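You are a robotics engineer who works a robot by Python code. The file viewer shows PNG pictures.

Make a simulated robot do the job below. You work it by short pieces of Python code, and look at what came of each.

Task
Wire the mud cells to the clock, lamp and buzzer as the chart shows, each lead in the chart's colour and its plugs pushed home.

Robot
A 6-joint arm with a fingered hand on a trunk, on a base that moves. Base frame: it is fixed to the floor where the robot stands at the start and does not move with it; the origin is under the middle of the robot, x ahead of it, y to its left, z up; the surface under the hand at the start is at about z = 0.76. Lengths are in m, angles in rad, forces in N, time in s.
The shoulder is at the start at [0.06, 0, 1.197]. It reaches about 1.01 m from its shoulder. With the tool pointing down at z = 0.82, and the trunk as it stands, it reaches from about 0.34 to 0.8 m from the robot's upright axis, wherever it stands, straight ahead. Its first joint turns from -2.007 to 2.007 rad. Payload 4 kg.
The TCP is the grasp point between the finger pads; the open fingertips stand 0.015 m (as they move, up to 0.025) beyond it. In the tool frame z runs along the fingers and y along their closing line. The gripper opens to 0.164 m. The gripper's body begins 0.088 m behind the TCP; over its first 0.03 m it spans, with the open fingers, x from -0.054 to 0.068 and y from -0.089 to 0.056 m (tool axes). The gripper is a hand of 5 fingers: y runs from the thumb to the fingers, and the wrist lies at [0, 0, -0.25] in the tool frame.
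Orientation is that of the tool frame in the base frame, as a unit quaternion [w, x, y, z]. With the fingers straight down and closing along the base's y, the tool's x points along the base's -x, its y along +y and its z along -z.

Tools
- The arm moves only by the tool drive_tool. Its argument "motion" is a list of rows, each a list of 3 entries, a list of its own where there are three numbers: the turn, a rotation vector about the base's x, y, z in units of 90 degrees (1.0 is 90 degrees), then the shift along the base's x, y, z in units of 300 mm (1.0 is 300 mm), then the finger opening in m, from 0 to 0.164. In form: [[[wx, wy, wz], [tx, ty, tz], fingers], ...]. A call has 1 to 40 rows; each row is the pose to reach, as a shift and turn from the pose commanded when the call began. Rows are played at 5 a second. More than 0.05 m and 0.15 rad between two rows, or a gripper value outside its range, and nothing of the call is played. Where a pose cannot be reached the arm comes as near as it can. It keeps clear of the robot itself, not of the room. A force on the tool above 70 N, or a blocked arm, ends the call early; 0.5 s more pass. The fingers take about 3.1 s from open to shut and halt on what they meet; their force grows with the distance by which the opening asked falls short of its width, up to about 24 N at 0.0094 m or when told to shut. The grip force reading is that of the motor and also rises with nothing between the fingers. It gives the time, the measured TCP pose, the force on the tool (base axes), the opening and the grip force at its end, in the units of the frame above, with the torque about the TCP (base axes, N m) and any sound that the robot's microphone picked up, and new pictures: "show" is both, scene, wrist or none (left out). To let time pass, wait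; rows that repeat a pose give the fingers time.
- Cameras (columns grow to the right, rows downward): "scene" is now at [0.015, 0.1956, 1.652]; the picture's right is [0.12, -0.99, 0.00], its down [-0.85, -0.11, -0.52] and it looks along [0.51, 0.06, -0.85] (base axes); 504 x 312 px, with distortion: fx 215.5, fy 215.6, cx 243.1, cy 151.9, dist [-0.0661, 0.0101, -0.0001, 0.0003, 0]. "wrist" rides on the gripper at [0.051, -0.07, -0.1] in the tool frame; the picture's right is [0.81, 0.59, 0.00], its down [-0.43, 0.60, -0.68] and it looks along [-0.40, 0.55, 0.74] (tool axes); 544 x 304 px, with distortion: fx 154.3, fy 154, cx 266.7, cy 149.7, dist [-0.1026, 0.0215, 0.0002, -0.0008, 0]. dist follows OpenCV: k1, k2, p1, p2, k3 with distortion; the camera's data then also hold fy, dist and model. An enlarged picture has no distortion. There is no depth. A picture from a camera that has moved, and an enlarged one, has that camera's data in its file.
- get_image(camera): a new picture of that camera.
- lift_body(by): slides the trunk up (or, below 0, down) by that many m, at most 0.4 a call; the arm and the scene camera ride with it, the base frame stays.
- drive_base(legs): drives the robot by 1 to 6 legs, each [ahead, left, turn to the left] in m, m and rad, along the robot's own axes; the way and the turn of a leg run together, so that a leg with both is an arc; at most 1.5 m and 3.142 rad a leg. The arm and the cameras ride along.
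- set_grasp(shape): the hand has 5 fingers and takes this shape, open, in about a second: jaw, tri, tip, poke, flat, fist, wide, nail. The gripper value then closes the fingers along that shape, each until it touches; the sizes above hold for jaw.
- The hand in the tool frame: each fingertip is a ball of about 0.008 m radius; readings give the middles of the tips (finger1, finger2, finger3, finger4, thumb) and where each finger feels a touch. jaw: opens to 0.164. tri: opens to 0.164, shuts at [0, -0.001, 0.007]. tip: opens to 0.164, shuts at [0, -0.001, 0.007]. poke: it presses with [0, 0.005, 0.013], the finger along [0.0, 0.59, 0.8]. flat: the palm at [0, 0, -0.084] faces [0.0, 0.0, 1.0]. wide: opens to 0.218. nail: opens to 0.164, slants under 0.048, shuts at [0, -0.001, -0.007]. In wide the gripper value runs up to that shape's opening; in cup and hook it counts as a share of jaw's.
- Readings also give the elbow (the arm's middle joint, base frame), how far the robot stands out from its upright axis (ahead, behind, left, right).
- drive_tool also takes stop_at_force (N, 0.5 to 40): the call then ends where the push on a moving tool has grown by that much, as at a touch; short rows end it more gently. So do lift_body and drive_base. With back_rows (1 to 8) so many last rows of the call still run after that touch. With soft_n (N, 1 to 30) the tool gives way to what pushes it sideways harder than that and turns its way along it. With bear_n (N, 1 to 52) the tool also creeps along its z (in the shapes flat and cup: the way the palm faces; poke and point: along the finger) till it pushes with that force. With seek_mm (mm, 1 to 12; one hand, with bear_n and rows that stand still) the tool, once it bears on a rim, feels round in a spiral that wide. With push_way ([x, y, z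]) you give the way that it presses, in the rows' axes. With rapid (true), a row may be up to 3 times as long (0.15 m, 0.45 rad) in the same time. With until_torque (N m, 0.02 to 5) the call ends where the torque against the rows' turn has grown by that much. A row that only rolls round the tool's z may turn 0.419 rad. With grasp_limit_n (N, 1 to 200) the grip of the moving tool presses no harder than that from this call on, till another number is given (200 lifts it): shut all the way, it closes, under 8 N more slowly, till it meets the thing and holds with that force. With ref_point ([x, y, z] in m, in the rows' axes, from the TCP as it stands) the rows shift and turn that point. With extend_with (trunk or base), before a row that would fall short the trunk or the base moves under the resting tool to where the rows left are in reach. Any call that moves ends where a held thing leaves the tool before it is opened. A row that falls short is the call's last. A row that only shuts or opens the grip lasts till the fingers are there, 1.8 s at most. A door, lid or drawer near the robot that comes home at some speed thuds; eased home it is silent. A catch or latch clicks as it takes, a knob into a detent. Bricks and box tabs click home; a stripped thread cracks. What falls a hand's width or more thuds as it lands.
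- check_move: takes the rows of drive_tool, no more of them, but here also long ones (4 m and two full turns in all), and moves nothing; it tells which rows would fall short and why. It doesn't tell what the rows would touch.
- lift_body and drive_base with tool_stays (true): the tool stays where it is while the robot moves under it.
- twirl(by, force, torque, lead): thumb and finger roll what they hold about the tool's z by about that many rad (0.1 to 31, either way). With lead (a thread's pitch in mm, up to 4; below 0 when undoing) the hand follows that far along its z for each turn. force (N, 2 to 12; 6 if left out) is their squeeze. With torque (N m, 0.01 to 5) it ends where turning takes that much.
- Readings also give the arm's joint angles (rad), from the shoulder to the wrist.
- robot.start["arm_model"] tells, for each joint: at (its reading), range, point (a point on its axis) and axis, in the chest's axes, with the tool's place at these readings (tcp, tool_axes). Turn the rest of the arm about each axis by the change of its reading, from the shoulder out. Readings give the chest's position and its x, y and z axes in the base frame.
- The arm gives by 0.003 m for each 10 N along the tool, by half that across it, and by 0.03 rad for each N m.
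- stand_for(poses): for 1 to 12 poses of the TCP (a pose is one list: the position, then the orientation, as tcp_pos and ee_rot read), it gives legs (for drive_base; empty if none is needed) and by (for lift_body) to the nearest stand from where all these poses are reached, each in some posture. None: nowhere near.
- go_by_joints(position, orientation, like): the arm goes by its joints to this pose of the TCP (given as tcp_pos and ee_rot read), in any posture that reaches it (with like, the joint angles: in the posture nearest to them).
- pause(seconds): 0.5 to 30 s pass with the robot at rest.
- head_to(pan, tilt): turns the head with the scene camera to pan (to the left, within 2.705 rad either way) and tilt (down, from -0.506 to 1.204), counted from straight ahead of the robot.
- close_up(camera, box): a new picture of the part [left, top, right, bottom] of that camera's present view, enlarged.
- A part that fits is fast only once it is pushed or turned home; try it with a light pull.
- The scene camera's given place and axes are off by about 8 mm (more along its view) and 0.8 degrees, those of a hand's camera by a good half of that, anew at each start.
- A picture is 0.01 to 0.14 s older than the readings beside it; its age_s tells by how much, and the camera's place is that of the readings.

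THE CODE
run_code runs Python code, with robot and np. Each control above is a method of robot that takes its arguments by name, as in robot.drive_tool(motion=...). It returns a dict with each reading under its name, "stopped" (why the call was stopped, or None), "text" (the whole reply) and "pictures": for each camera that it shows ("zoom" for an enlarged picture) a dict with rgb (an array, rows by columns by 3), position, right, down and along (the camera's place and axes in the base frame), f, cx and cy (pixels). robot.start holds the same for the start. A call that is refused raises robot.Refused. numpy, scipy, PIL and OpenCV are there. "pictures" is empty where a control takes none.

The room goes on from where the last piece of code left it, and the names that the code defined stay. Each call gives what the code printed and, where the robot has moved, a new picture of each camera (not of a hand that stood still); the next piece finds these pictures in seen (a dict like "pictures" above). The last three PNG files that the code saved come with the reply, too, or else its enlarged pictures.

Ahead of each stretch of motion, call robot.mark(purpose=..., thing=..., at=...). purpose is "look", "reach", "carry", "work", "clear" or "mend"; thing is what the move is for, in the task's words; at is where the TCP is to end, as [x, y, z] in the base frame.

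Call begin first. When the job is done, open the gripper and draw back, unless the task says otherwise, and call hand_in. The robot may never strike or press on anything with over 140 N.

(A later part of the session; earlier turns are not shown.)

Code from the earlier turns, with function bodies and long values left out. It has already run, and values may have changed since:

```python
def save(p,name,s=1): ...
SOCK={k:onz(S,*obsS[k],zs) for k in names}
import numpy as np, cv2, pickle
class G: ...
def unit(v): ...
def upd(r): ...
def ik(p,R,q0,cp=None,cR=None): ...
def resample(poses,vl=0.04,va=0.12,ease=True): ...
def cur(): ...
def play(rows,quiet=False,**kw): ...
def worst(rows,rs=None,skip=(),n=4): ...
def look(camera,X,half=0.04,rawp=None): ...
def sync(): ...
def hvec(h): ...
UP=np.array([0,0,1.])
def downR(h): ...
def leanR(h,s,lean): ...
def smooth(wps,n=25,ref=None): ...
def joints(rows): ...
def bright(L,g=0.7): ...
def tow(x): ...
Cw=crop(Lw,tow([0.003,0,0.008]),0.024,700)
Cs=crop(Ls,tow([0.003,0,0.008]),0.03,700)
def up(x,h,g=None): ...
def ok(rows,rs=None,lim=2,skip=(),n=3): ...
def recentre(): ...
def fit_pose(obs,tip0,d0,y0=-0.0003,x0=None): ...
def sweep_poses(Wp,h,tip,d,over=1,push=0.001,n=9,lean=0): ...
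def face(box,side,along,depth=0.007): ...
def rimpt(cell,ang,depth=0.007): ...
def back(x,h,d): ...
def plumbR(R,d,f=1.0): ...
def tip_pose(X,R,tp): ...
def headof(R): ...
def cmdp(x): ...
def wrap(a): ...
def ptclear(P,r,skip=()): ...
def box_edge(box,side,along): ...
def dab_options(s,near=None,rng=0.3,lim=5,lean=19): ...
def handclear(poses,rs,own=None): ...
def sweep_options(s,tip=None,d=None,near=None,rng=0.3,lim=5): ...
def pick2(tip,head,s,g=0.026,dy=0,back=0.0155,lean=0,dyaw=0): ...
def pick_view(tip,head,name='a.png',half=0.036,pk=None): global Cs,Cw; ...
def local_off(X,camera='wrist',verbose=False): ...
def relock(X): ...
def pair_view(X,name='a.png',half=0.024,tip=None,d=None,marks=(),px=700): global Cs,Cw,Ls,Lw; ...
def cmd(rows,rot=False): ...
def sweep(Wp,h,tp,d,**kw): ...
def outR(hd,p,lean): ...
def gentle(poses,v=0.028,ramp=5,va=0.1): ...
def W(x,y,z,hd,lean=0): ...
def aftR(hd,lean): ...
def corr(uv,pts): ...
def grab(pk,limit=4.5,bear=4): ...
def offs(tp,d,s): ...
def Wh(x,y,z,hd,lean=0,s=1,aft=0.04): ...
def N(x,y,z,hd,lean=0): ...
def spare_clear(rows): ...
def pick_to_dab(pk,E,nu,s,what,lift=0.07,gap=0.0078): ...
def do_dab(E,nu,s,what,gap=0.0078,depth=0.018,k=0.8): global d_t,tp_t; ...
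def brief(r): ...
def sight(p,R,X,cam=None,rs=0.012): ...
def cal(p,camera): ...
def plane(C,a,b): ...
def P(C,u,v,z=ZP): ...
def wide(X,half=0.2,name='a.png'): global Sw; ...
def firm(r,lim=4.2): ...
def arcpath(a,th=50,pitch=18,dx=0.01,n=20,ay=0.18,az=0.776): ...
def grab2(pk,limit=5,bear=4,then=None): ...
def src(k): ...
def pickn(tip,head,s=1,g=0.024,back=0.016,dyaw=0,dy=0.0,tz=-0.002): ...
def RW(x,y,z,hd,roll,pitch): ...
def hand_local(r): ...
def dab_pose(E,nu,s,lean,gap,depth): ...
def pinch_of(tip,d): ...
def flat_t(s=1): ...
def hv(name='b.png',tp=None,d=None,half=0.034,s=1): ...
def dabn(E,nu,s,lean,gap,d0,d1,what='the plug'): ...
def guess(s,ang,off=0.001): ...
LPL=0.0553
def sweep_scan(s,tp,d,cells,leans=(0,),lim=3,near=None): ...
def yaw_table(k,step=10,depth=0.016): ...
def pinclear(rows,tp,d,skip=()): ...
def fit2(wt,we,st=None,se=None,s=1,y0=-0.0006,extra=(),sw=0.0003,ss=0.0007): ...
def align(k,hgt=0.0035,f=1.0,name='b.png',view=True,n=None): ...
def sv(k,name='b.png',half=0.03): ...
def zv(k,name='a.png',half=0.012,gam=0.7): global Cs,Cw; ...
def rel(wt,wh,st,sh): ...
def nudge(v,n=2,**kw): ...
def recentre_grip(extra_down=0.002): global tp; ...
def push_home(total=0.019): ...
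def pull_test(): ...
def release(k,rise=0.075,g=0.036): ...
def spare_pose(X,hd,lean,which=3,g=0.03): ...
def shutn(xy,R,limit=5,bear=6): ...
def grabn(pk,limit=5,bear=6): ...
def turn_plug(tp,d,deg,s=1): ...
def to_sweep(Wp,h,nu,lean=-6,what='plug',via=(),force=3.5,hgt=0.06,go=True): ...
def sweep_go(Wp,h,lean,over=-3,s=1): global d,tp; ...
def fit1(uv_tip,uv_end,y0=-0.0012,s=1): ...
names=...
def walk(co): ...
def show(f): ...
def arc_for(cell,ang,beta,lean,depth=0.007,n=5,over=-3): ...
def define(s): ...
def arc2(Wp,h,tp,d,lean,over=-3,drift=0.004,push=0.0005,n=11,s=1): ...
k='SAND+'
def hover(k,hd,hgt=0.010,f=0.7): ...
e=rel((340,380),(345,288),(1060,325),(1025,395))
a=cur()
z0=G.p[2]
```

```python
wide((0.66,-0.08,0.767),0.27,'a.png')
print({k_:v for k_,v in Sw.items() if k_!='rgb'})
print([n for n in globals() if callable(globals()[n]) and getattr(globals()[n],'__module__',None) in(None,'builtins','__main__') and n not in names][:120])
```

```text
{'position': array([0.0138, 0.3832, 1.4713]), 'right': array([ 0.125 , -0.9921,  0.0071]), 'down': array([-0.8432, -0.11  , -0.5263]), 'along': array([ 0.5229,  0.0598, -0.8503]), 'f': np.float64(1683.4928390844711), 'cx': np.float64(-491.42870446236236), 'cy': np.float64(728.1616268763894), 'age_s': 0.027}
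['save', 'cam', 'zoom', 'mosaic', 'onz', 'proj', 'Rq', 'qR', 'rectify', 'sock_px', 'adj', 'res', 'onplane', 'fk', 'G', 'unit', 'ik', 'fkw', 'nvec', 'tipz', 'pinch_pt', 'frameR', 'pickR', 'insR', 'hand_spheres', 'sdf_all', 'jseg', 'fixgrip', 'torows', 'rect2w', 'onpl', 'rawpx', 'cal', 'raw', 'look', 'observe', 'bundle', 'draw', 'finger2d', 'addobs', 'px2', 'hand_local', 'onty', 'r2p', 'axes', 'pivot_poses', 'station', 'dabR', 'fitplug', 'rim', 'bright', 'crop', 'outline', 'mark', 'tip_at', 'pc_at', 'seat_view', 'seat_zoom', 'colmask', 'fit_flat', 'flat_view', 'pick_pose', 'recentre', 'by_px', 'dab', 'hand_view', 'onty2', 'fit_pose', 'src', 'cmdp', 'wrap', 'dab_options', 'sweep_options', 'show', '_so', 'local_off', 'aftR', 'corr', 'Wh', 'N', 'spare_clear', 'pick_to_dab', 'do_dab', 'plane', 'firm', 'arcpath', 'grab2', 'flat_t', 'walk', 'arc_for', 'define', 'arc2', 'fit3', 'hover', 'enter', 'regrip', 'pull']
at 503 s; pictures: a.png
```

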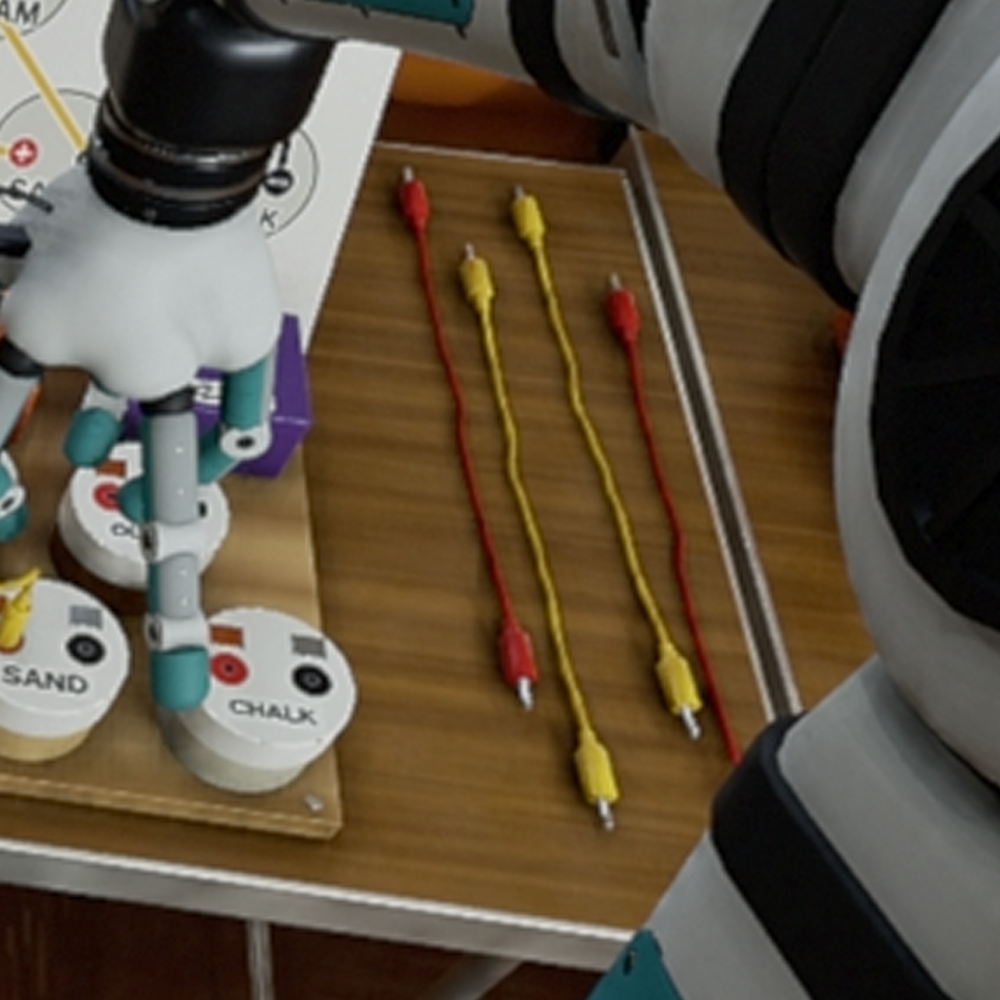

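```python
S=dict(Sw);S['position']=S['position']-G.os
for n,(a_,b_) in dict(R2f=((407,168),(420,238)),Y3f=((469,243),(486,316)),Y4f=((519,186),(538,255)),R5f=((614,275),(631,348)),R2n=((529,708),(509,615)),Y3n=((609,828),(585,730)),Y4n=((696,738),(667,645))).items():
    t=P(S,*a_);e_=P(S,*b_);print(n,t.round(4),e_.round(4),np.degrees(np.arctan2(*(t-e_)[[1,0]])).round(1))
print({k_:v for k_,v in G.r.items() if k_ not in('text','pictures')})
im=robot.get_image(camera='scene')['pictures']['scene']
z=robot.close_up(camera='scene',box=[150,110,420,290])['pictures']['zoom']
save(bright(z,0.7)['rgb'],'a.png')
```

```text
R2f [ 0.9281 -0.0722  0.7667] [ 0.8646 -0.0703  0.7667] -1.7
Y3f [ 0.8641 -0.099   0.7667] [ 0.8025 -0.0983  0.7667] -0.7
Y4f [ 0.9204 -0.1387  0.7667] [ 0.859  -0.1385  0.7667] -0.2
R5f [ 0.8475 -0.1802  0.7667] [ 0.7872 -0.177   0.7667] -3.1
R2n [ 0.5256 -0.071   0.7667] [ 0.5831 -0.0717  0.7667] 179.3
Y3n [ 0.4605 -0.0959  0.7667] [ 0.5159 -0.0961  0.7667] 179.8
Y4n [ 0.5182 -0.1497  0.7667] [ 0.5742 -0.1486  0.7667] -178.9
{'stopped': None, 'clock': 502.9, 'tcp_pos': [0.4959, 0.2041, 0.9338], 'ee_rot': [0.015, 0.96, 0.276, -0.042], 'force': [-0.8, 0.4, 0.0], 'torque': [0.03, 0.0, 0.01], 'finger_gap': 0.0417, 'finger_force': 0.1, 'shape': 'tip', 'fingertips': [[0.1131, -0.0359, -0.0114], [0.0168, 0.0228, 0.0075], [-0.0158, 0.0233, 0.0055], [-0.1138, -0.036, -0.0107], [-0.0003, -0.0286, 0.006]], 'joint angles': [-0.058, 0.143, 0.0, 1.976, -0.052, 1.098, 1.098], 'elbow': [0.1501, 0.194, 1.3611], "joints allow a turn about the tool's z of": [1.92, -4.014], 'trunk travel left (down, up)': [-0.545, 0.445], 'robot x, y, heading': [-0.0014, 0.1888, 0.0], 'stands out': [0.587, 0.344, 0.309, 0.315], 'chest position': [0.0012, 0.1905, 1.0165], 'chest axes': [[1.0, 0.0016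, -0.001], [-0.0016, 1.0, -0.0009], [0.001, 0.0009, 1.0]], 'head pan, tilt': [0.126, 1.025]}
at 503 s; pictures: a.png
```

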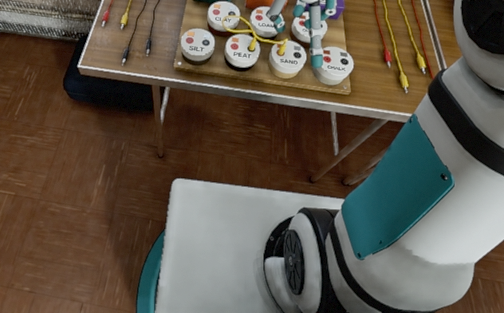

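```python
for uv in ((161,156),(337,155),(312,180),(345,184)): print('foot',P(z,*uv,0.0).round(3))
print('chest front',[P(z,175,180,h_).round(3) for h_ in (0.8,0.85,0.9)])
show(ik)
cp0=G.cp.copy()
for bx in (0.06,0.08,0.10,0.12):
  for by in (-0.04,0.0):
    G.cp=np.array([bx+0.002,by+0.001,cp0[2]]);o=[]
    for X in ((0.832,-0.099),(0.888,-0.139),(0.896,-0.071),(0.816,-0.178)):
        q,e_=ik(np.array([*X,0.775]),downR(180),np.array([0,0.8,1.2,0,1.1,-1.5]));o.append((round(e_*1000,1),float(q[2].round(2)),float(q[4].round(2))))
    print(bx,by,o)
G.cp=cp0
```

```text
foot [0.473 0.509 0.   ]
foot [ 0.572 -0.238  0.   ]
foot [ 0.452 -0.124  0.   ]
foot [ 0.452 -0.257  0.   ]
chest front [array([0.181, 0.409, 0.8  ]), array([0.169, 0.407, 0.85 ]), array([0.156, 0.405, 0.9  ])]
def ik (p, R, q0, cp=None, cR=None) : if_not_none cp>L46; >L48; L46: L48: cp=cp; if_not_none cR>L86; >L88; L86: L88: cR=cR; pl=cR.inv().apply((np.asarray(p)-cp)); Rl=(cR.inv()*R).as_matrix(); MAKE_FUNCTION; SET_FUNCTION_ATTRIBUTE; f=<code>; s=least_squares(f,np.clip(q0,(RNG[(slice(None,None),0)]+0.001),(RNG[(slice(None,None),1)]-0.001)),bounds=(RNG[(slice(None,None),0)],RNG[(slice(None,None),1)]),xtol=1e-09); return (s.x,float(np.linalg.norm(s.fun[:6])))

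0.06 -0.04 [(0.0, 0.91, 1.16), (33.5, 0.31, 1.41), (38.5, 0.3, 1.41), (0.0, 0.95, 1.14)]
0.06 0.0 [(0.0, 0.88, 1.17), (47.5, 0.29, 1.41), (44.5, 0.3, 1.41), (0.0, 0.88, 1.17)]
0.08 -0.04 [(0.0, 1.05, 1.09), (0.0, 0.48, 1.36), (0.0, 0.43, 1.38), (0.0, 1.08, 1.08)]
0.08 0.0 [(0.0, 1.02, 1.11), (3.5, 0.35, 1.41), (0.2, 0.36, 1.41), (0.0, 1.02, 1.11)]
0.1 -0.04 [(0.0, 1.17, 1.04), (0.0, 0.74, 1.24), (0.0, 0.72, 1.25), (0.0, 1.2, 1.03)]
0.1 0.0 [(0.0, 1.15, 1.05), (0.0, 0.67, 1.27), (0.0, 0.69, 1.26), (0.0, 1.14, 1.05)]
0.12 -0.04 [(0.0, 1.28, 0.99), (0.0, 0.91, 1.16), (0.0, 0.9, 1.16), (0.0, 1.3, 0.98)]
0.12 0.0 [(0.0, 1.26, 1.0), (0.0, 0.86, 1.18), (0.0, 0.88, 1.17), (0.0, 1.25, 1.0)]
at 503 s; pictures: none, as the robot has not moved
```

```python
zw=robot.close_up(camera='wrist',box=[100,0,280,150])['pictures']['zoom']
save(bright(zw,0.6)['rgb'],'a.png');print(zw['rgb'].shape)
for uv in ((163,235),(148,255),(139,280),(136,305)):
    print([np.round(np.hypot(*(P(z,*uv,h_)[:2]-G.cp[:2])),3) for h_ in (0.1,0.2,0.3)],P(z,*uv,0.2).round(3))
```

```text
(307, 544, 3)
[np.float64(0.304), np.float64(0.295), np.float64(0.286)] [0.148 0.446 0.2  ]
[np.float64(0.316), np.float64(0.307), np.float64(0.297)] [0.084 0.486 0.2  ]
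[np.float64(0.321), np.float64(0.312), np.float64(0.302)] [0.012 0.502 0.2  ]
[np.float64(0.323), np.float64(0.313), np.float64(0.304)] [-0.053  0.499  0.2  ]
at 503 s; pictures: a.png
```

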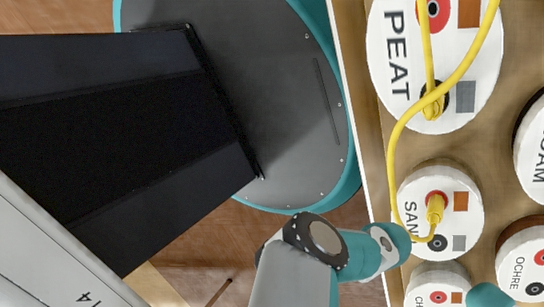

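```python
a=cur()
wps=[a,(np.array([0.50,0.18,0.985]),downR(55),0.036),(np.array([0.55,0.11,0.985]),downR(125),0.03),(np.array([0.62,0.085,0.95]),downR(184),0.026)]
pp=resample(smooth(wps),vl=0.035,va=0.14);G.spare='out'
good=ok(pp)
if good:
    robot.mark(purpose='reach',thing='far plug of the next yellow lead',at=[0.832,-0.099,0.775])
    r=play(pp)
    r=upd(robot.drive_base(legs=[[0.101,-0.189,0]]));brief(r);sync();print(r['robot x, y, heading'])
    wide((0.66,0.05,0.79),0.3,'a.png')
```

```text
21 rows [(62.1, 'plug SAND+', 'tip4', 0), (70.9, 'plug PEAT-', 'tip4', 0), (84.4, 'plug LOAM-', 'tip1', 0)] {'err': 0.0, 'step': [0.03, 0.03, 0.03, 0.02, 0.01, 0.17], 'j6': (1.11, 1.17), 'j7': (-1.83, 1.03), 'end': [0.19, 0.43, 1.54, 0.0, 1.17, -1.83]}
507.6  tcp [0.6202, 0.0851, 0.9495] F [0.5, -0.3, -0.3] gap 0.0284 2.5 touch None  j [0.19, 0.43, 1.55, 0.0, 1.17, -1.83]
    off target mm [ 0.2  0.1 -0.5] deg [ 0.11  0.12 -0.1 ]
509.6  tcp [0.7213, -0.1065, 0.9491] F [0.1, 0.8, -0.6] gap 0.0264 0.0 touch None  j [0.19, 0.43, 1.55, 0.0, 1.17, -1.83]
[0.1011, 0.0038, 0.006]
at 510 s; pictures: scene, wrist, a.png
```

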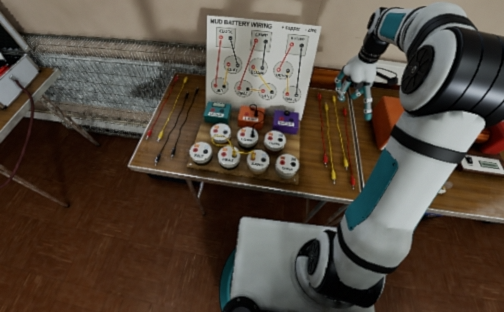

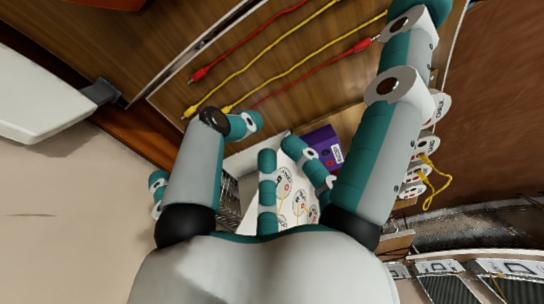

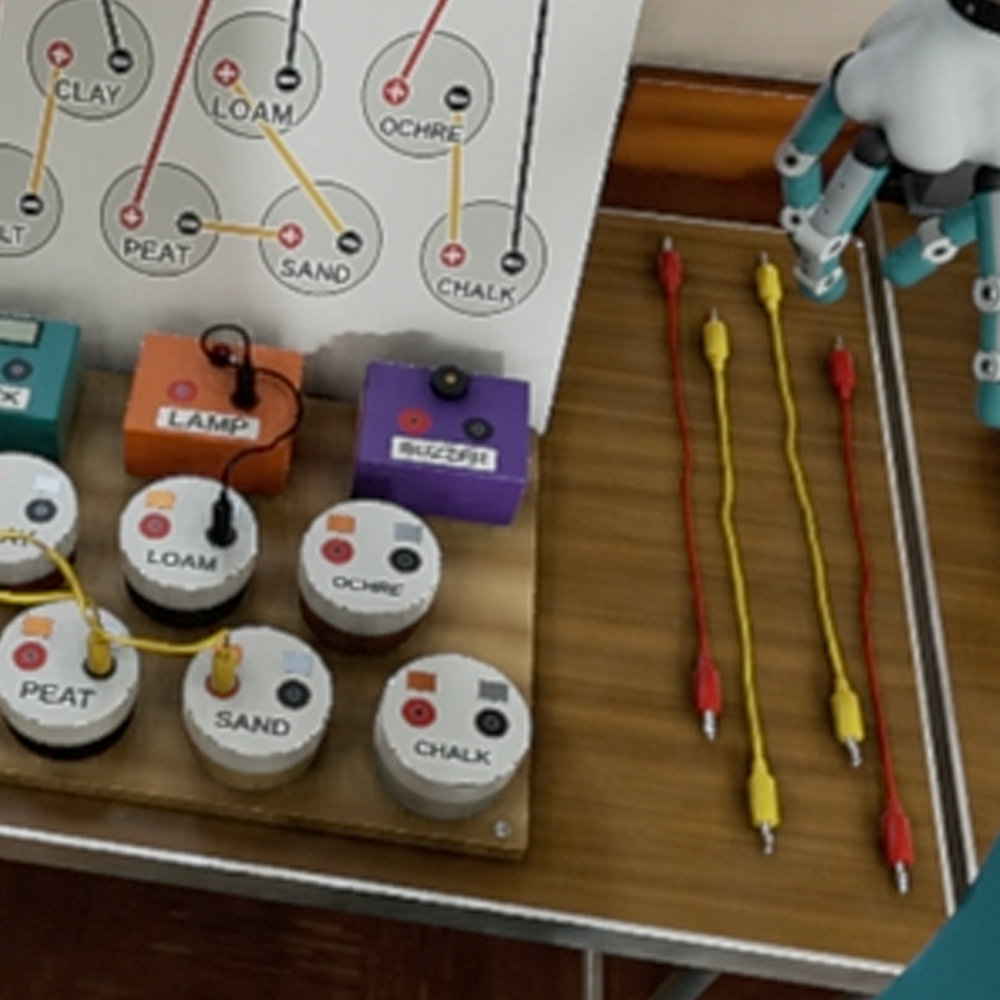

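```python
show(local_off);show(look)
for X in (SOCK['CHALK+'],SOCK['BUZZER-'],SOCK['SAND-'],SOCK['CLOCK+'],SOCK['SILT+']): print(local_off(X,'scene'))
print(G.cp,G.cR.as_rotvec())
pair_view(np.array([0.836,-0.099,0.767]),'b.png',half=0.045)
```

```text
def local_off (X, camera='wrist', verbose=False) : n0=len(OBS); got=observe(camera,verbose=verbose); DELETE_SUBSCR; if_true got>L84; return; L84: ks=list(got); L150: for []; j=it; append (1/((np.linalg.norm((SOCK[j]-X))+0.02)**2)); >L150; L260: j=ks; w=slice(n0,None)(np.array); L354: for []; j=it; append got[j]; >L354; L372: j=ks; return OBS[((((np.r_@w(np.array))/w.sum())/1000),0)]; j=?

def look (camera, X, half=0.04, rawp=None) : if_true rawp>L50; rawp; L50: p=cal(raw(camera),camera); U=rawpx(p,X); uv=U0; z=U1; U=uv[0]; u=U0; v=U1; U=p['rgb'].shape[:2]; H=U0; W=U1; hh=np.clip(((half/z[0])*p['f']),(H/12),((H/2)-1)); hw=((hh*W)/H); u=np.clip(u,hw,(W-hw)); v=np.clip(v,hh,(H-hh)); n=zoom([(u-hw),(v-hh),(u+hw),(v+hh)],camera); o=cal(n,camera); o['nom']=cam(n); return o

[-0.0004 -0.0003  0.    ]
[-0.0008 -0.0002  0.    ]
[-0.0004 -0.0003  0.    ]
[-0.0008 -0.0006  0.    ]
[-0.0006 -0.0005  0.    ]
[ 0.1022 -0.0002  1.0177] [-0.0003  0.0017  0.0001]
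at 510 s; pictures: b.png
```

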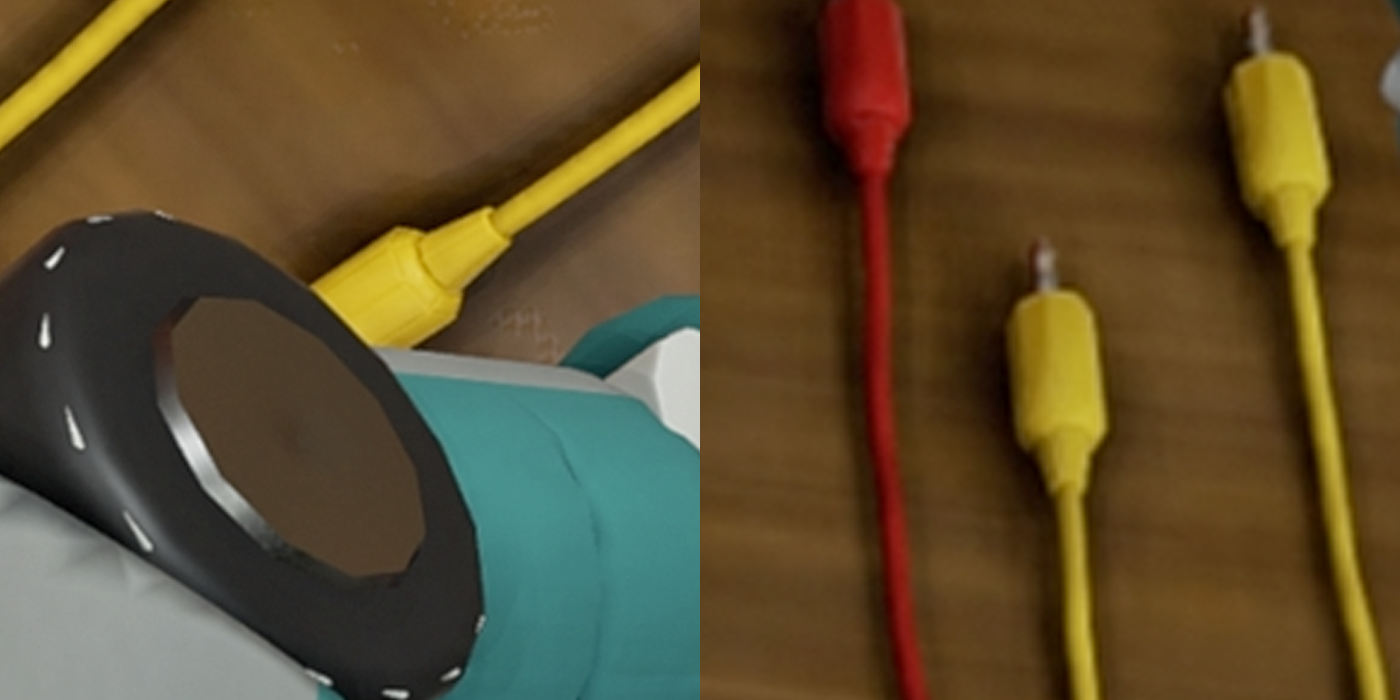

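```python
G.os=np.array([-0.0006,-0.0003,0])
define('''
def lying(wt,we,st=None,se=None,z=0.7664):
    """tip and heading of a plug that lies on the table, from the tip's and the boot end's pixels"""
    o={}
    if wt: o['wt']=P(Cw,*wt,z)
    if we: o['we']=P(Cw,*we,z)
    if st: o['st']=P(Cs,st[0]-700,st[1],z)
    if se: o['se']=P(Cs,se[0]-700,se[1],z)
    print({k_:v.round(4).tolist() for k_,v in o.items()})
    t=o.get('wt',o.get('st'));e=o.get('we',o.get('se'))
    if wt and not we: e=o['se']+o['wt']-o['st']
    if we and not wt: t=o['st']+o['we']-o['se']
    u=unit(t-e);hd=float(np.degrees(np.arctan2(u[1],u[0])))
    tip=(t+e)/2+u*LPL/2;print('tip',tip.round(4),'head',round(hd,1),'length',np.linalg.norm(t-e).round(4))
    return tip,hd
''')
define('''
def pickp(tip,head,s,reach=0.030,dyaw=0,lean=0,g=0.025):
    R=leanR(head+dyaw,s,lean);c=tip-hvec(head)*reach;c[2]=0.7690
    return (c-R.apply([0,-0.0012,0.0063]),R,g)
''')
tipw,head=lying(None,(503,221),(1043,238),(1072,487))
s=-1
pk=pickp(tipw,head,s,dyaw=4)
a=cur()
pp=resample(smooth([a,(pk[0]+np.array([-0.012,0,0.075]),pk[1],0.025),up(pk,0.02)]),vl=0.035)
G.spare='out'
if ok(pp):
    robot.mark(purpose='reach',thing='far plug of the yellow lead for SAND−',at=[float(v) for v in pk[0]])
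    r=play(pp)
    pair_view(tipw-hvec(head)*0.028,'b.png',half=0.036,tip=tipw,d=hvec(head))
```

```text
{'we': [0.8079, -0.1017, 0.7664], 'st': [0.8617, -0.1001, 0.7664], 'se': [0.8071, -0.1004, 0.7664]}
tip [ 0.8628 -0.1015  0.7664] head 0.3 length 0.0546
8 rows [(19.8, 'table', 'tip1', 7), (54.6, 'chart', 'palm', 7), (63.5, 'supply', 'cam', 7)] {'err': 0.0, 'step': [0.01, 0.08, 0.08, 0.0, 0.03, 0.01], 'j6': (1.08, 1.16), 'j7': (-1.82, -1.79), 'end': [0.15, 0.92, 1.14, -0.0, 1.08, -1.79]}
511.6  tcp [0.8323, -0.0996, 0.7946] F [0.1, 0.5, 0.1] gap 0.0255 0.0 touch None  j [0.15, 0.91, 1.16, 0.0, 1.08, -1.8]
    off target mm [-0.4  0.8 -0.7] deg [ 0.23 -0.11  0.09]
at 512 s; pictures: scene, wrist, b.png
```

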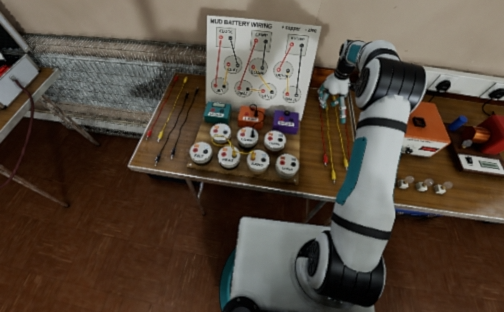

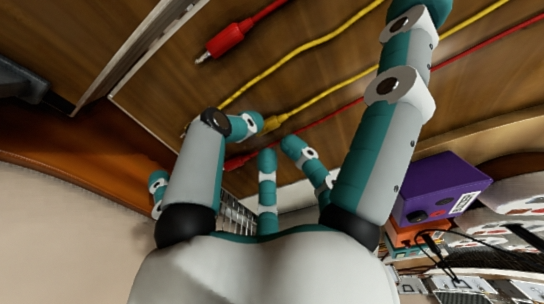

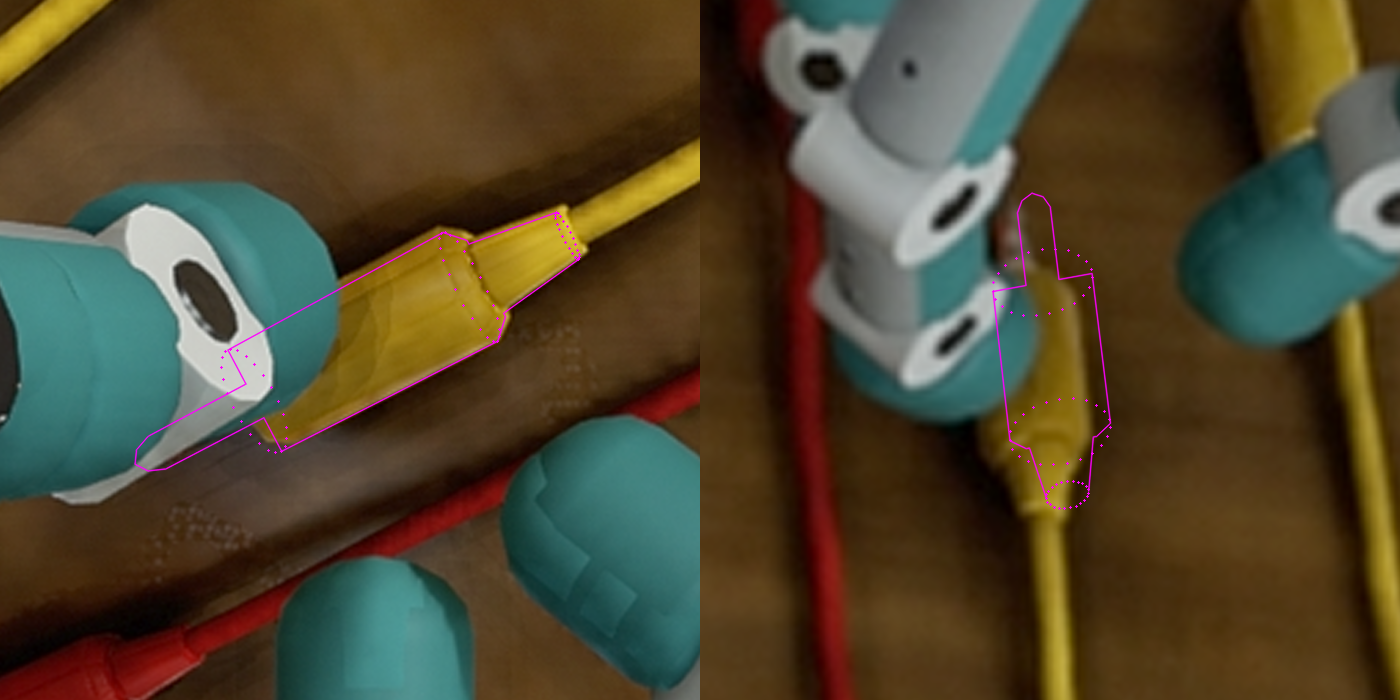

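```python
good=grabn(pk,limit=4.5,bear=5)
print(G.tips.tolist())
tp,d=np.array([-0.030,-0.0015,0.0085]),unit(np.array([-1,0,0.0]))
G.ow=np.array([-0.0005,0.0012,0])
hv('b.png',tp,d)
```

```text
landed, tips z [0.7702 0.7697 0.7707] None
   shut 514.8 gap 0.0124 4.8 z [0.7827 0.7693 0.7692 0.779  0.7688] [None, [0.0081, 0.008, 0.0098], [-0.0065, 0.008, 0.011], None, [0.0, -0.0084, 0.0091]] [-0.24, 0.25, 4.25]
   eased 516.0 gap 0.0112 force 4.5 [[0.008, 0.0054, 0.0066], [-0.0081, 0.0051, 0.0069], [-0.0002, -0.0077, 0.0083]] GOOD
[[0.0961, -0.0311, 0.0019], [0.0081, 0.012, 0.0057], [-0.0084, 0.0107, 0.0059], [-0.0958, -0.0301, 0.0019], [0.0002, -0.0128, 0.0062]]
at 516 s; pictures: scene, wrist, b.png
```

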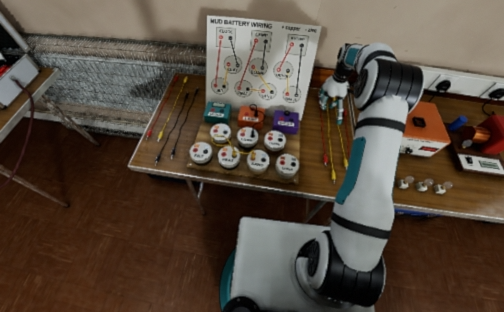

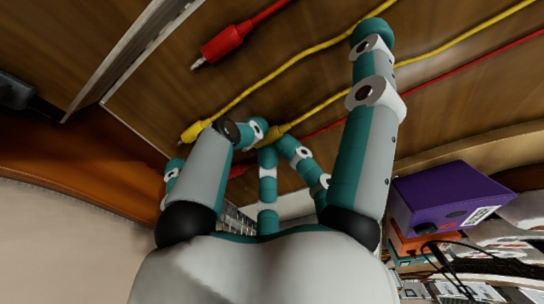

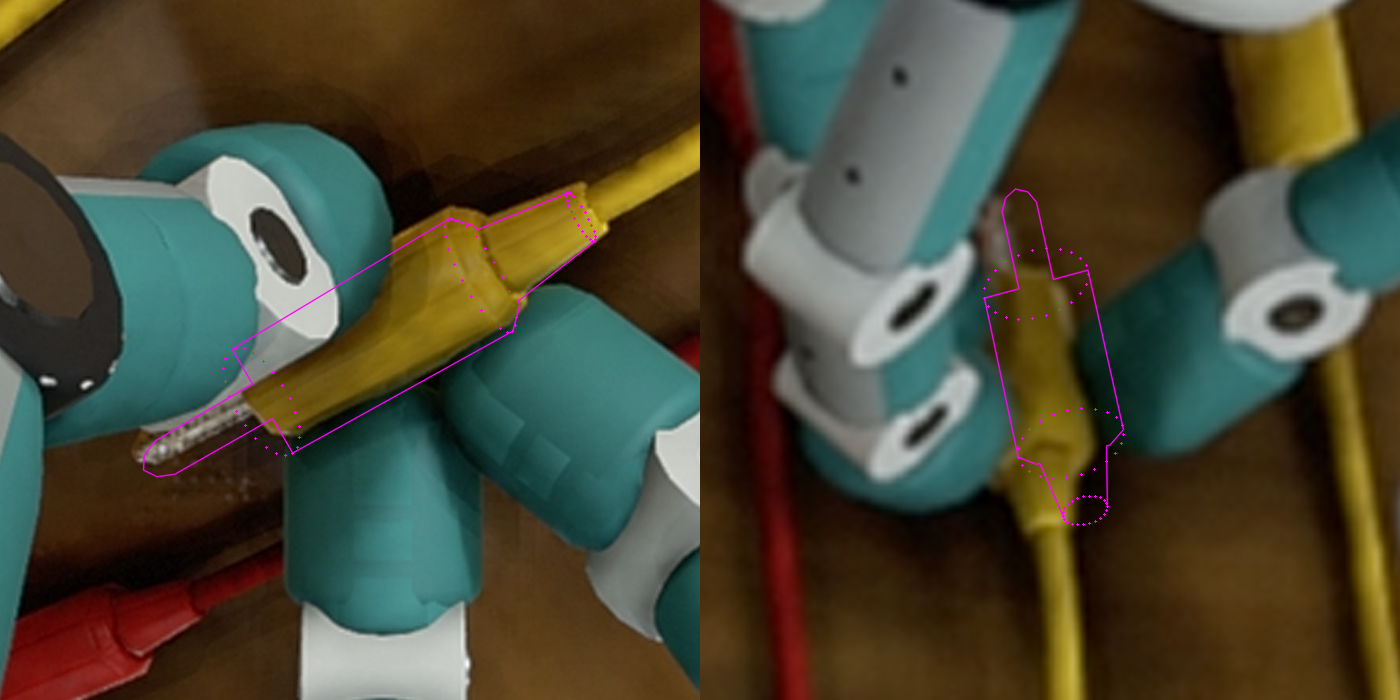

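```python
tp,d=fit3([('w',0,(139,453),0.3),('w',LPL,(592,206),0.3)],through=(0,-0.0012,0.0075),s=-1,sth=0.003) if False else fit1((139,453),(592,206),y0=-0.0012,s=-1)
print(tp,d)
define('''
def corner(box,side,inset=0.009,depth=0.0065):
    """place for the pin's round end on a box's front face near its left (side=1) or right (-1) corner, and the heading into the face"""
    ex,ey=axes();W_=mid(box)-ex*0.0345+ey*side*(0.0496-inset);W_[2]=0.8195-depth
    return W_,float(np.degrees(np.arctan2(ex[1],ex[0])))
''')
Wp,h=corner('BUZZER',-1);print(Wp,h)
arc=arc2(Wp,h,tp,d,20,drift=0.0,s=-1);pre=back(arc[0],h,0.006)
G.spare='in';print(handclear([pre]+arc,0.012,None))
a=cur()
wps=[a,(a[0]+np.array([-0.008,0,0.05]),a[1],0.0),(np.array([0.73,-0.07,0.875]),leanR(0,-1,6),0.0),(np.array([0.64,0.01,0.868]),leanR(-2,-1,14),0.0),up(pre,0.02),pre]
pp=resample(smooth(wps),vl=0.025,va=0.11)
j=joints(pp);w=worst(pp[1:],rs=0.012);print(len(pp),j,w,pinclear(pp[2:],tp,d))
if j['err']<0.002 and w[0][0]>1:
    robot.mark(purpose='carry',thing='yellow plug: to the buzzer\'s front face to stand it upright',at=[float(v) for v in pre[0]])
    r=play(pp,grasp_limit_n=4)
    relock(Wp);pair_view(Wp-hvec(h)*0.015,'b.png',half=0.04,tip=tow(tp),d=G.R.apply(d),marks=[Wp+G.ow,Wp+G.ow+UP*0.0065])
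```

```text
tip [-0.031  -0.0016  0.0116] len 0.055 down 1.5 side -0.8 pinch [ 0.0001 -0.0011  0.0108] to tip 0.0312 offs 4.9
[-0.031  -0.0016  0.0116] [-0.9996 -0.0138  0.0259]
[0.6516 0.0491 0.813 ] -2.1930711761285036
(4.1, 'BUZZER', 'tip2')
16 {'err': 0.0, 'step': [0.04, 0.06, 0.07, 0.02, 0.03, 0.03], 'j6': (np.float64(1.07), np.float64(1.24)), 'j7': (np.float64(-1.79), np.float64(-1.48)), 'end': [-0.09, 0.54, 1.73, 0.05, 1.21, -1.48]} [(7.6, 'BUZZER', 'fin2', 14), (17.2, 'board', 'spare3', 14), (22.7, 'OCHRE', 'tip1', 14), (29.3, 'chart', 'spare3', 14)] (-0.5, 'BUZZER', 13)
519.7  tcp [0.6213, 0.0512, 0.8334] F [0.3, 0.3, -0.3] gap 0.0112 3.8 touch [None, [0.0091, 0.0049, 0.0072], [-0.0079, 0.0054, 0.0065], None, [-0.0002, -0.0069, 0.0076]]  j [-0.09, 0.53, 1.74, 0.05, 1.22, -1.49]
    off target mm [-1.  -0.2 -0.4] deg [0.19 0.28 0.09]
ow [-0.9 -2.3  0. ] os [-0.7 -0.2  0. ]
at 520 s; pictures: scene, wrist, b.png
```

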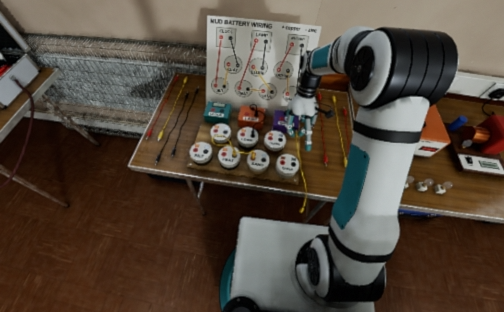

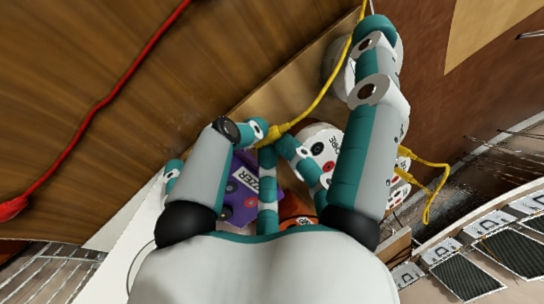

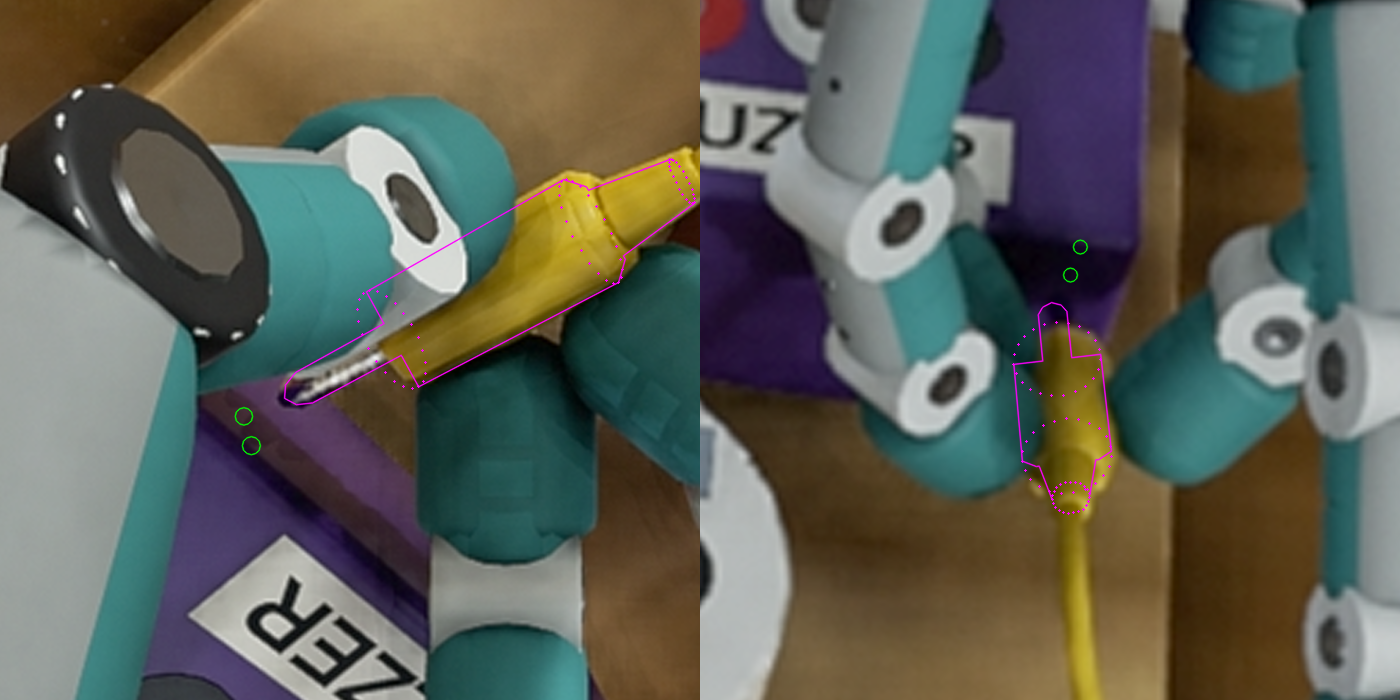

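```python
Cw0,Cs0=Cw,Cs
wide((0.55,-0.03,0.76),0.27,'a.png')
```

```text
at 520 s; pictures: a.png
```

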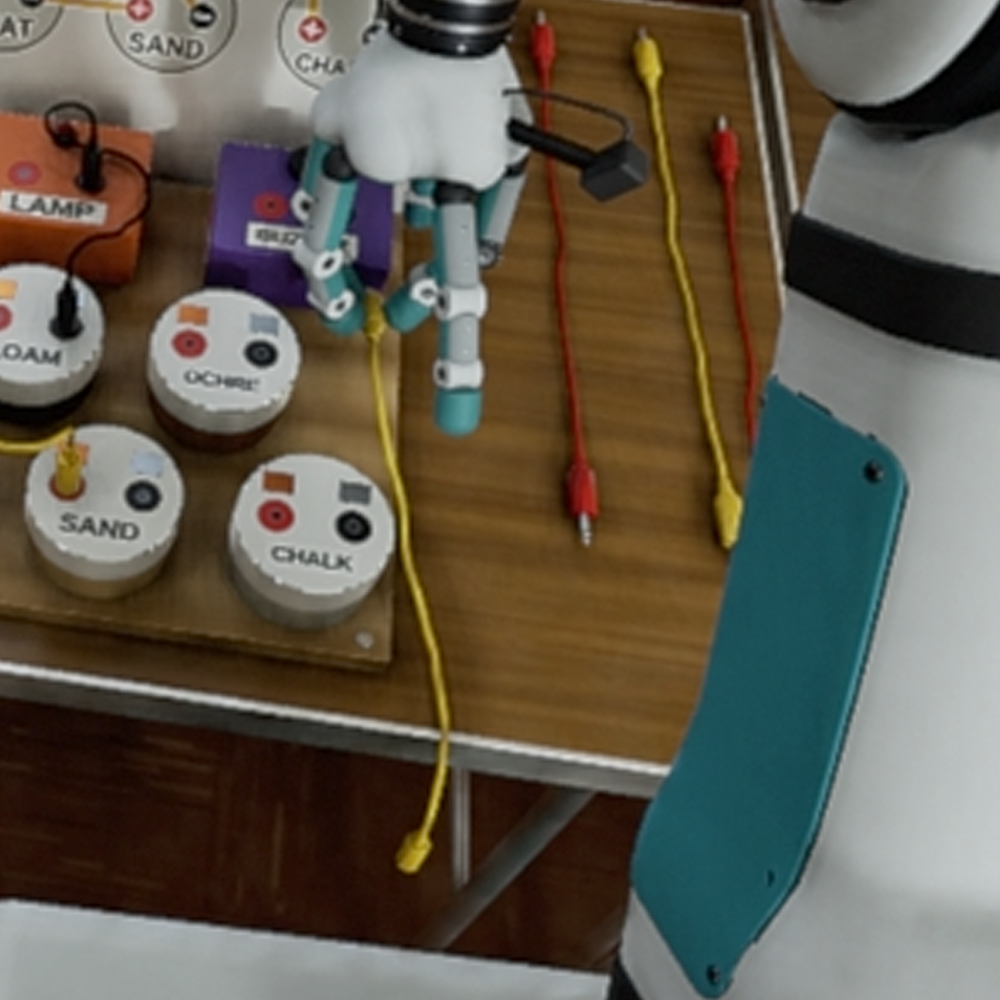

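```python
define('''
def arc3(Wp,h,tp,d,lean,end=86,off=0.0042,push=0.0005,n=12,drift=0.0):
    """one arc of the pinch round the pin's end on a wall; the plug turns about the line between the fingertips, off its axis"""
    pc=np.array([0,-0.001,0.0068]);c0=tp-d*0.002;v=c0-pc
    R0=downR(h+np.degrees(np.arctan2(v[1],v[0])))
    rho=np.linalg.norm(v)
    a0=np.degrees(np.arcsin(v[2]/rho))+lean;a1=end+np.degrees(np.arcsin(off/rho))
    out=[]
    for u in np.linspace(0,1,n):
        ph=np.radians(a0+(a1-a0)*u)
        R=Rot.from_rotvec(np.cross(UP,hvec(h))*np.radians(lean*min(1,max(0,1.25-1.5*u))))*R0
        c=Wp+hvec(h)*push*min(1,4*u)-UP*drift*max(0,1-3*u)+rho*(-np.cos(ph)*hvec(h)+np.sin(ph)*UP)
        out.append((c-R.apply(pc),R,0.0))
    return out
''')
define('''
def after_arc(s,end=85,off=0.0042):
    global tp,d
    L=float((tp-np.array([0,-0.001,0.0068]))@d);an=np.radians(end)
    d=np.array([s*np.cos(an),0,np.sin(an)]);tp=np.array([-s*off,-0.0008,0.0068])+d*L
''')
tp=tp-np.array([0,0,0.0008])
arc=arc3(Wp+G.ow,h,tp,d,20);rows=cmd(arc);print(joints(rows),(rows[0][0]-G.cpos).round(4))
robot.mark(purpose='work',thing='stand the yellow plug upright in the fingers against the buzzer\'s face',at=[float(v) for v in arc[-1][0]])
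r=play(rows,stop_at_force=6,grasp_limit_n=3.3)
print(G.tips[[1,2,4]].tolist());after_arc(-1)
hv('b.png',tp,d,half=0.032)
```

```text
{'err': 0.0, 'step': [0.01, 0.03, 0.03, 0.01, 0.06, 0.01], 'j6': (np.float64(0.86), np.float64(1.23)), 'j7': (np.float64(-1.49), np.float64(-1.46)), 'end': [-0.1, 0.37, 1.91, 0.0, 0.87, -1.46]} [ 0.0058 -0.0025 -0.0003]
521.5 STOP stopped in row 5: the held thing left the tool; the commanded pose is  tcp [0.6312, 0.0496, 0.8372] F [-0.3, 0.3, -1.0] gap 0.0024 0.1 touch None  j [-0.08, 0.54, 1.71, 0.04, 1.23, -1.49]
    off target mm [-23.2   1.8 -12.2] deg [ 0.88 19.44 -0.04]
[[0.0076, 0.0089, 0.0064], [-0.006, 0.0071, 0.007], [-0.0004, -0.0071, 0.0058]]
at 522 s; pictures: scene, wrist, b.png
```

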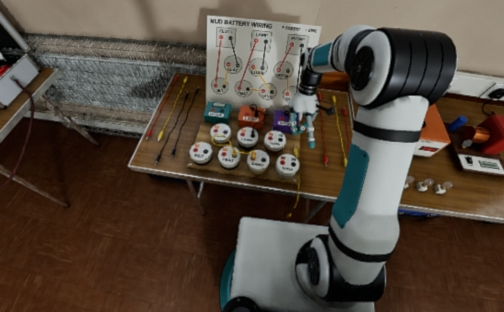

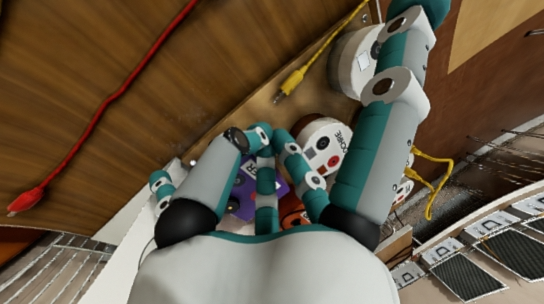

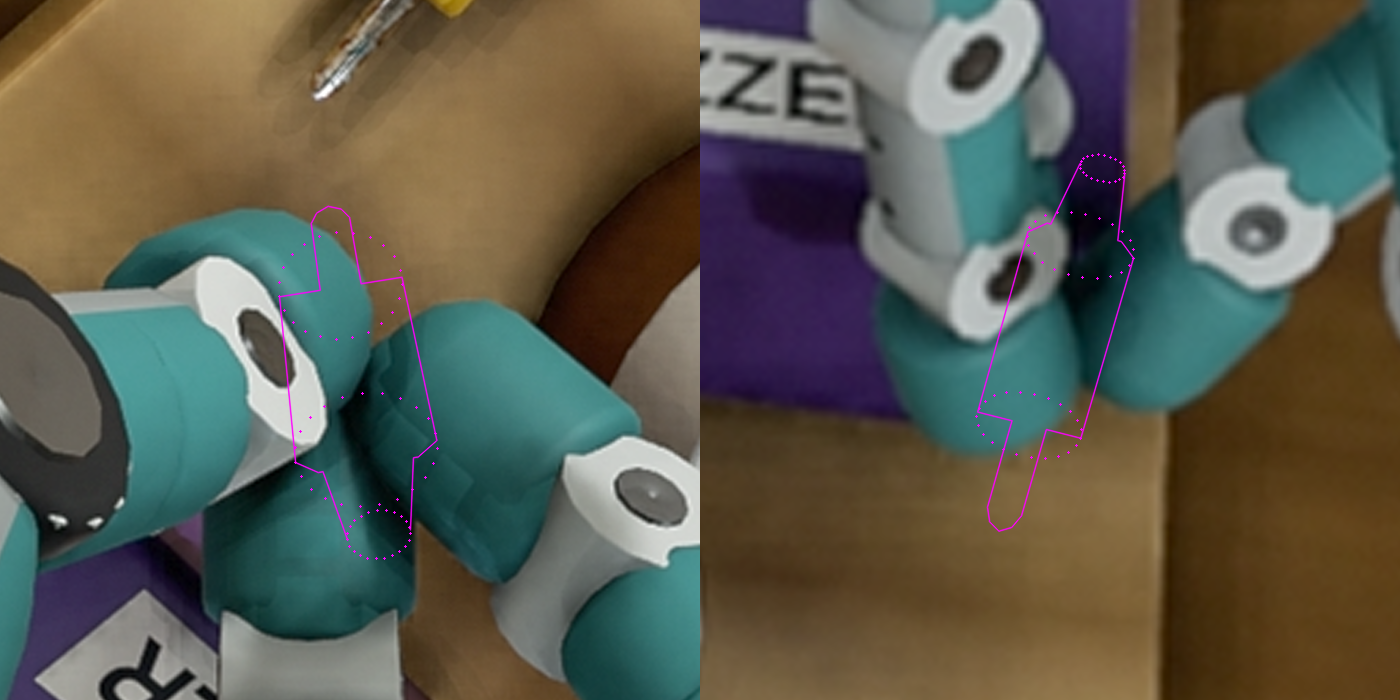

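```python
wide((0.52,0.03,0.76),0.2,'a.png')
pair_view(np.array([0.575,0.045,0.78]),'b.png',half=0.06)
```

```text
at 527 s; pictures: a.png, b.png
```

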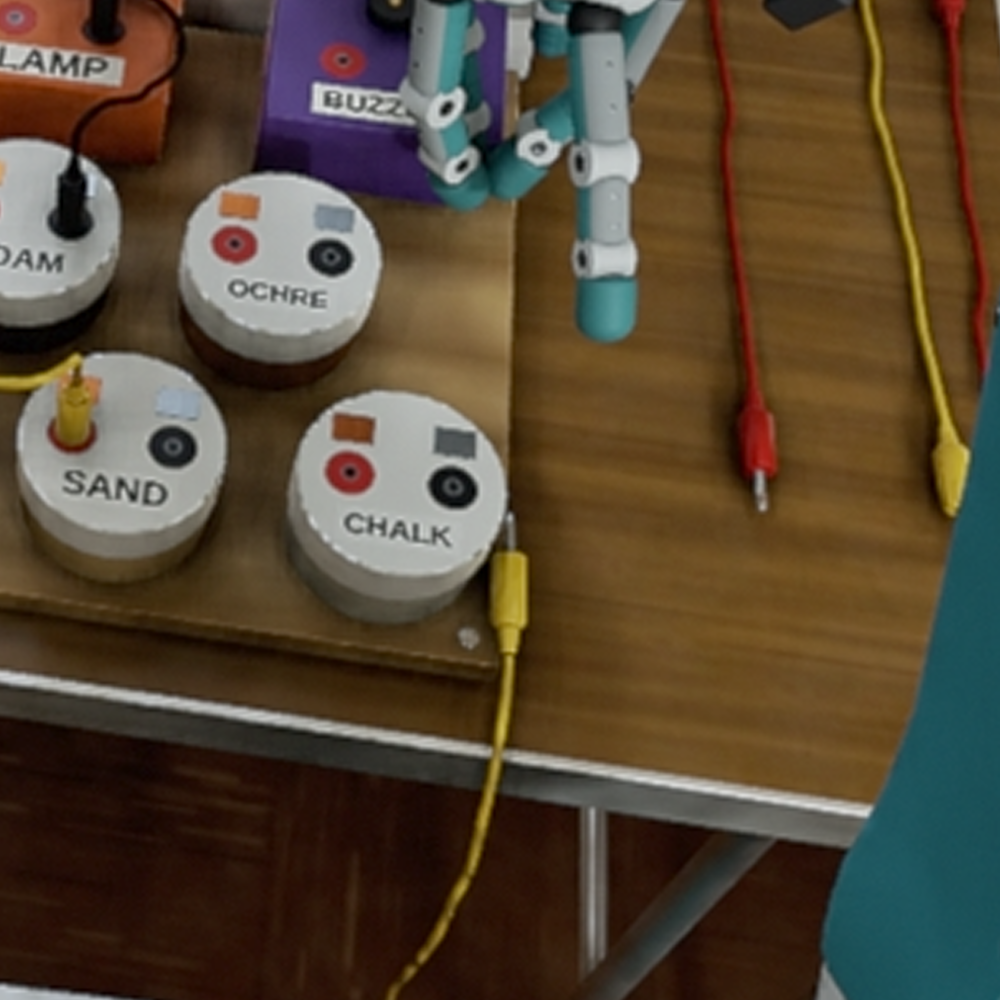

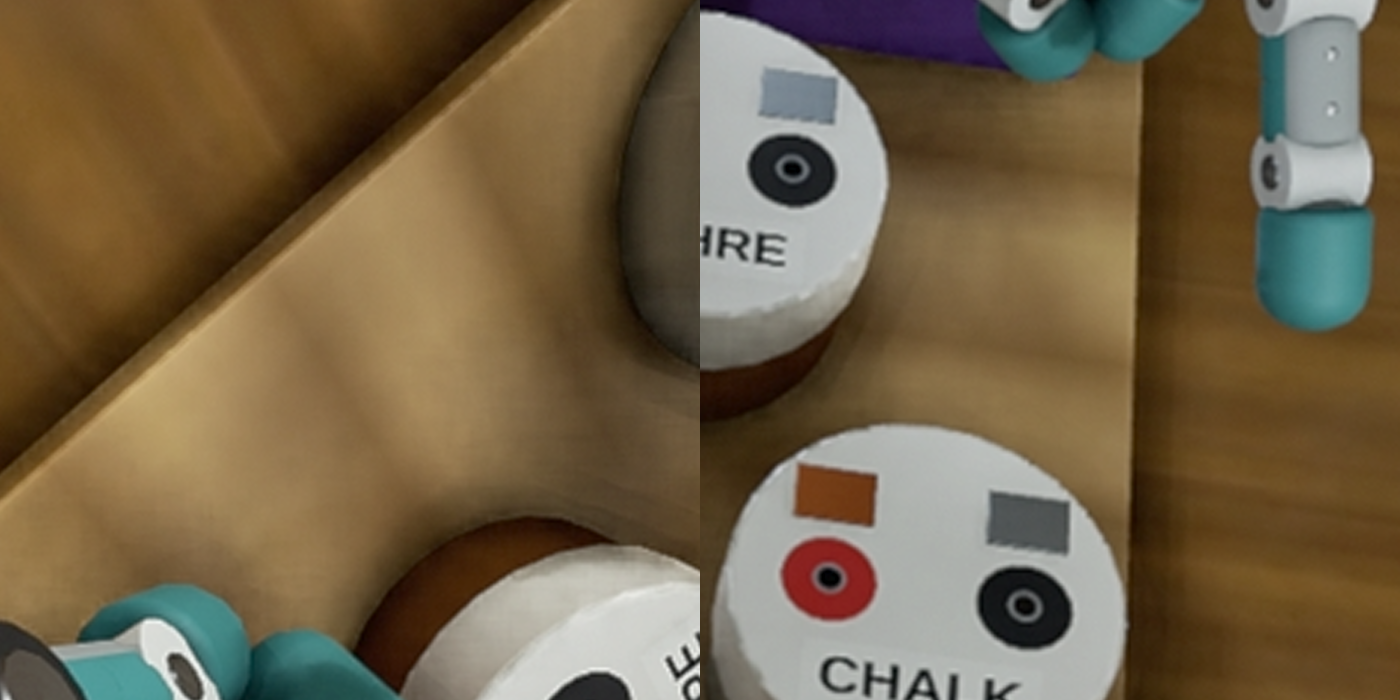

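```python
wide((0.45,0.03,0.76),0.2,'a.png')
im=robot.get_image(camera='scene')['pictures']['scene'];save(cv2.resize(im['rgb'],None,fx=2,fy=2),'b.png')
```

```text
at 531 s; pictures: a.png, b.png
```

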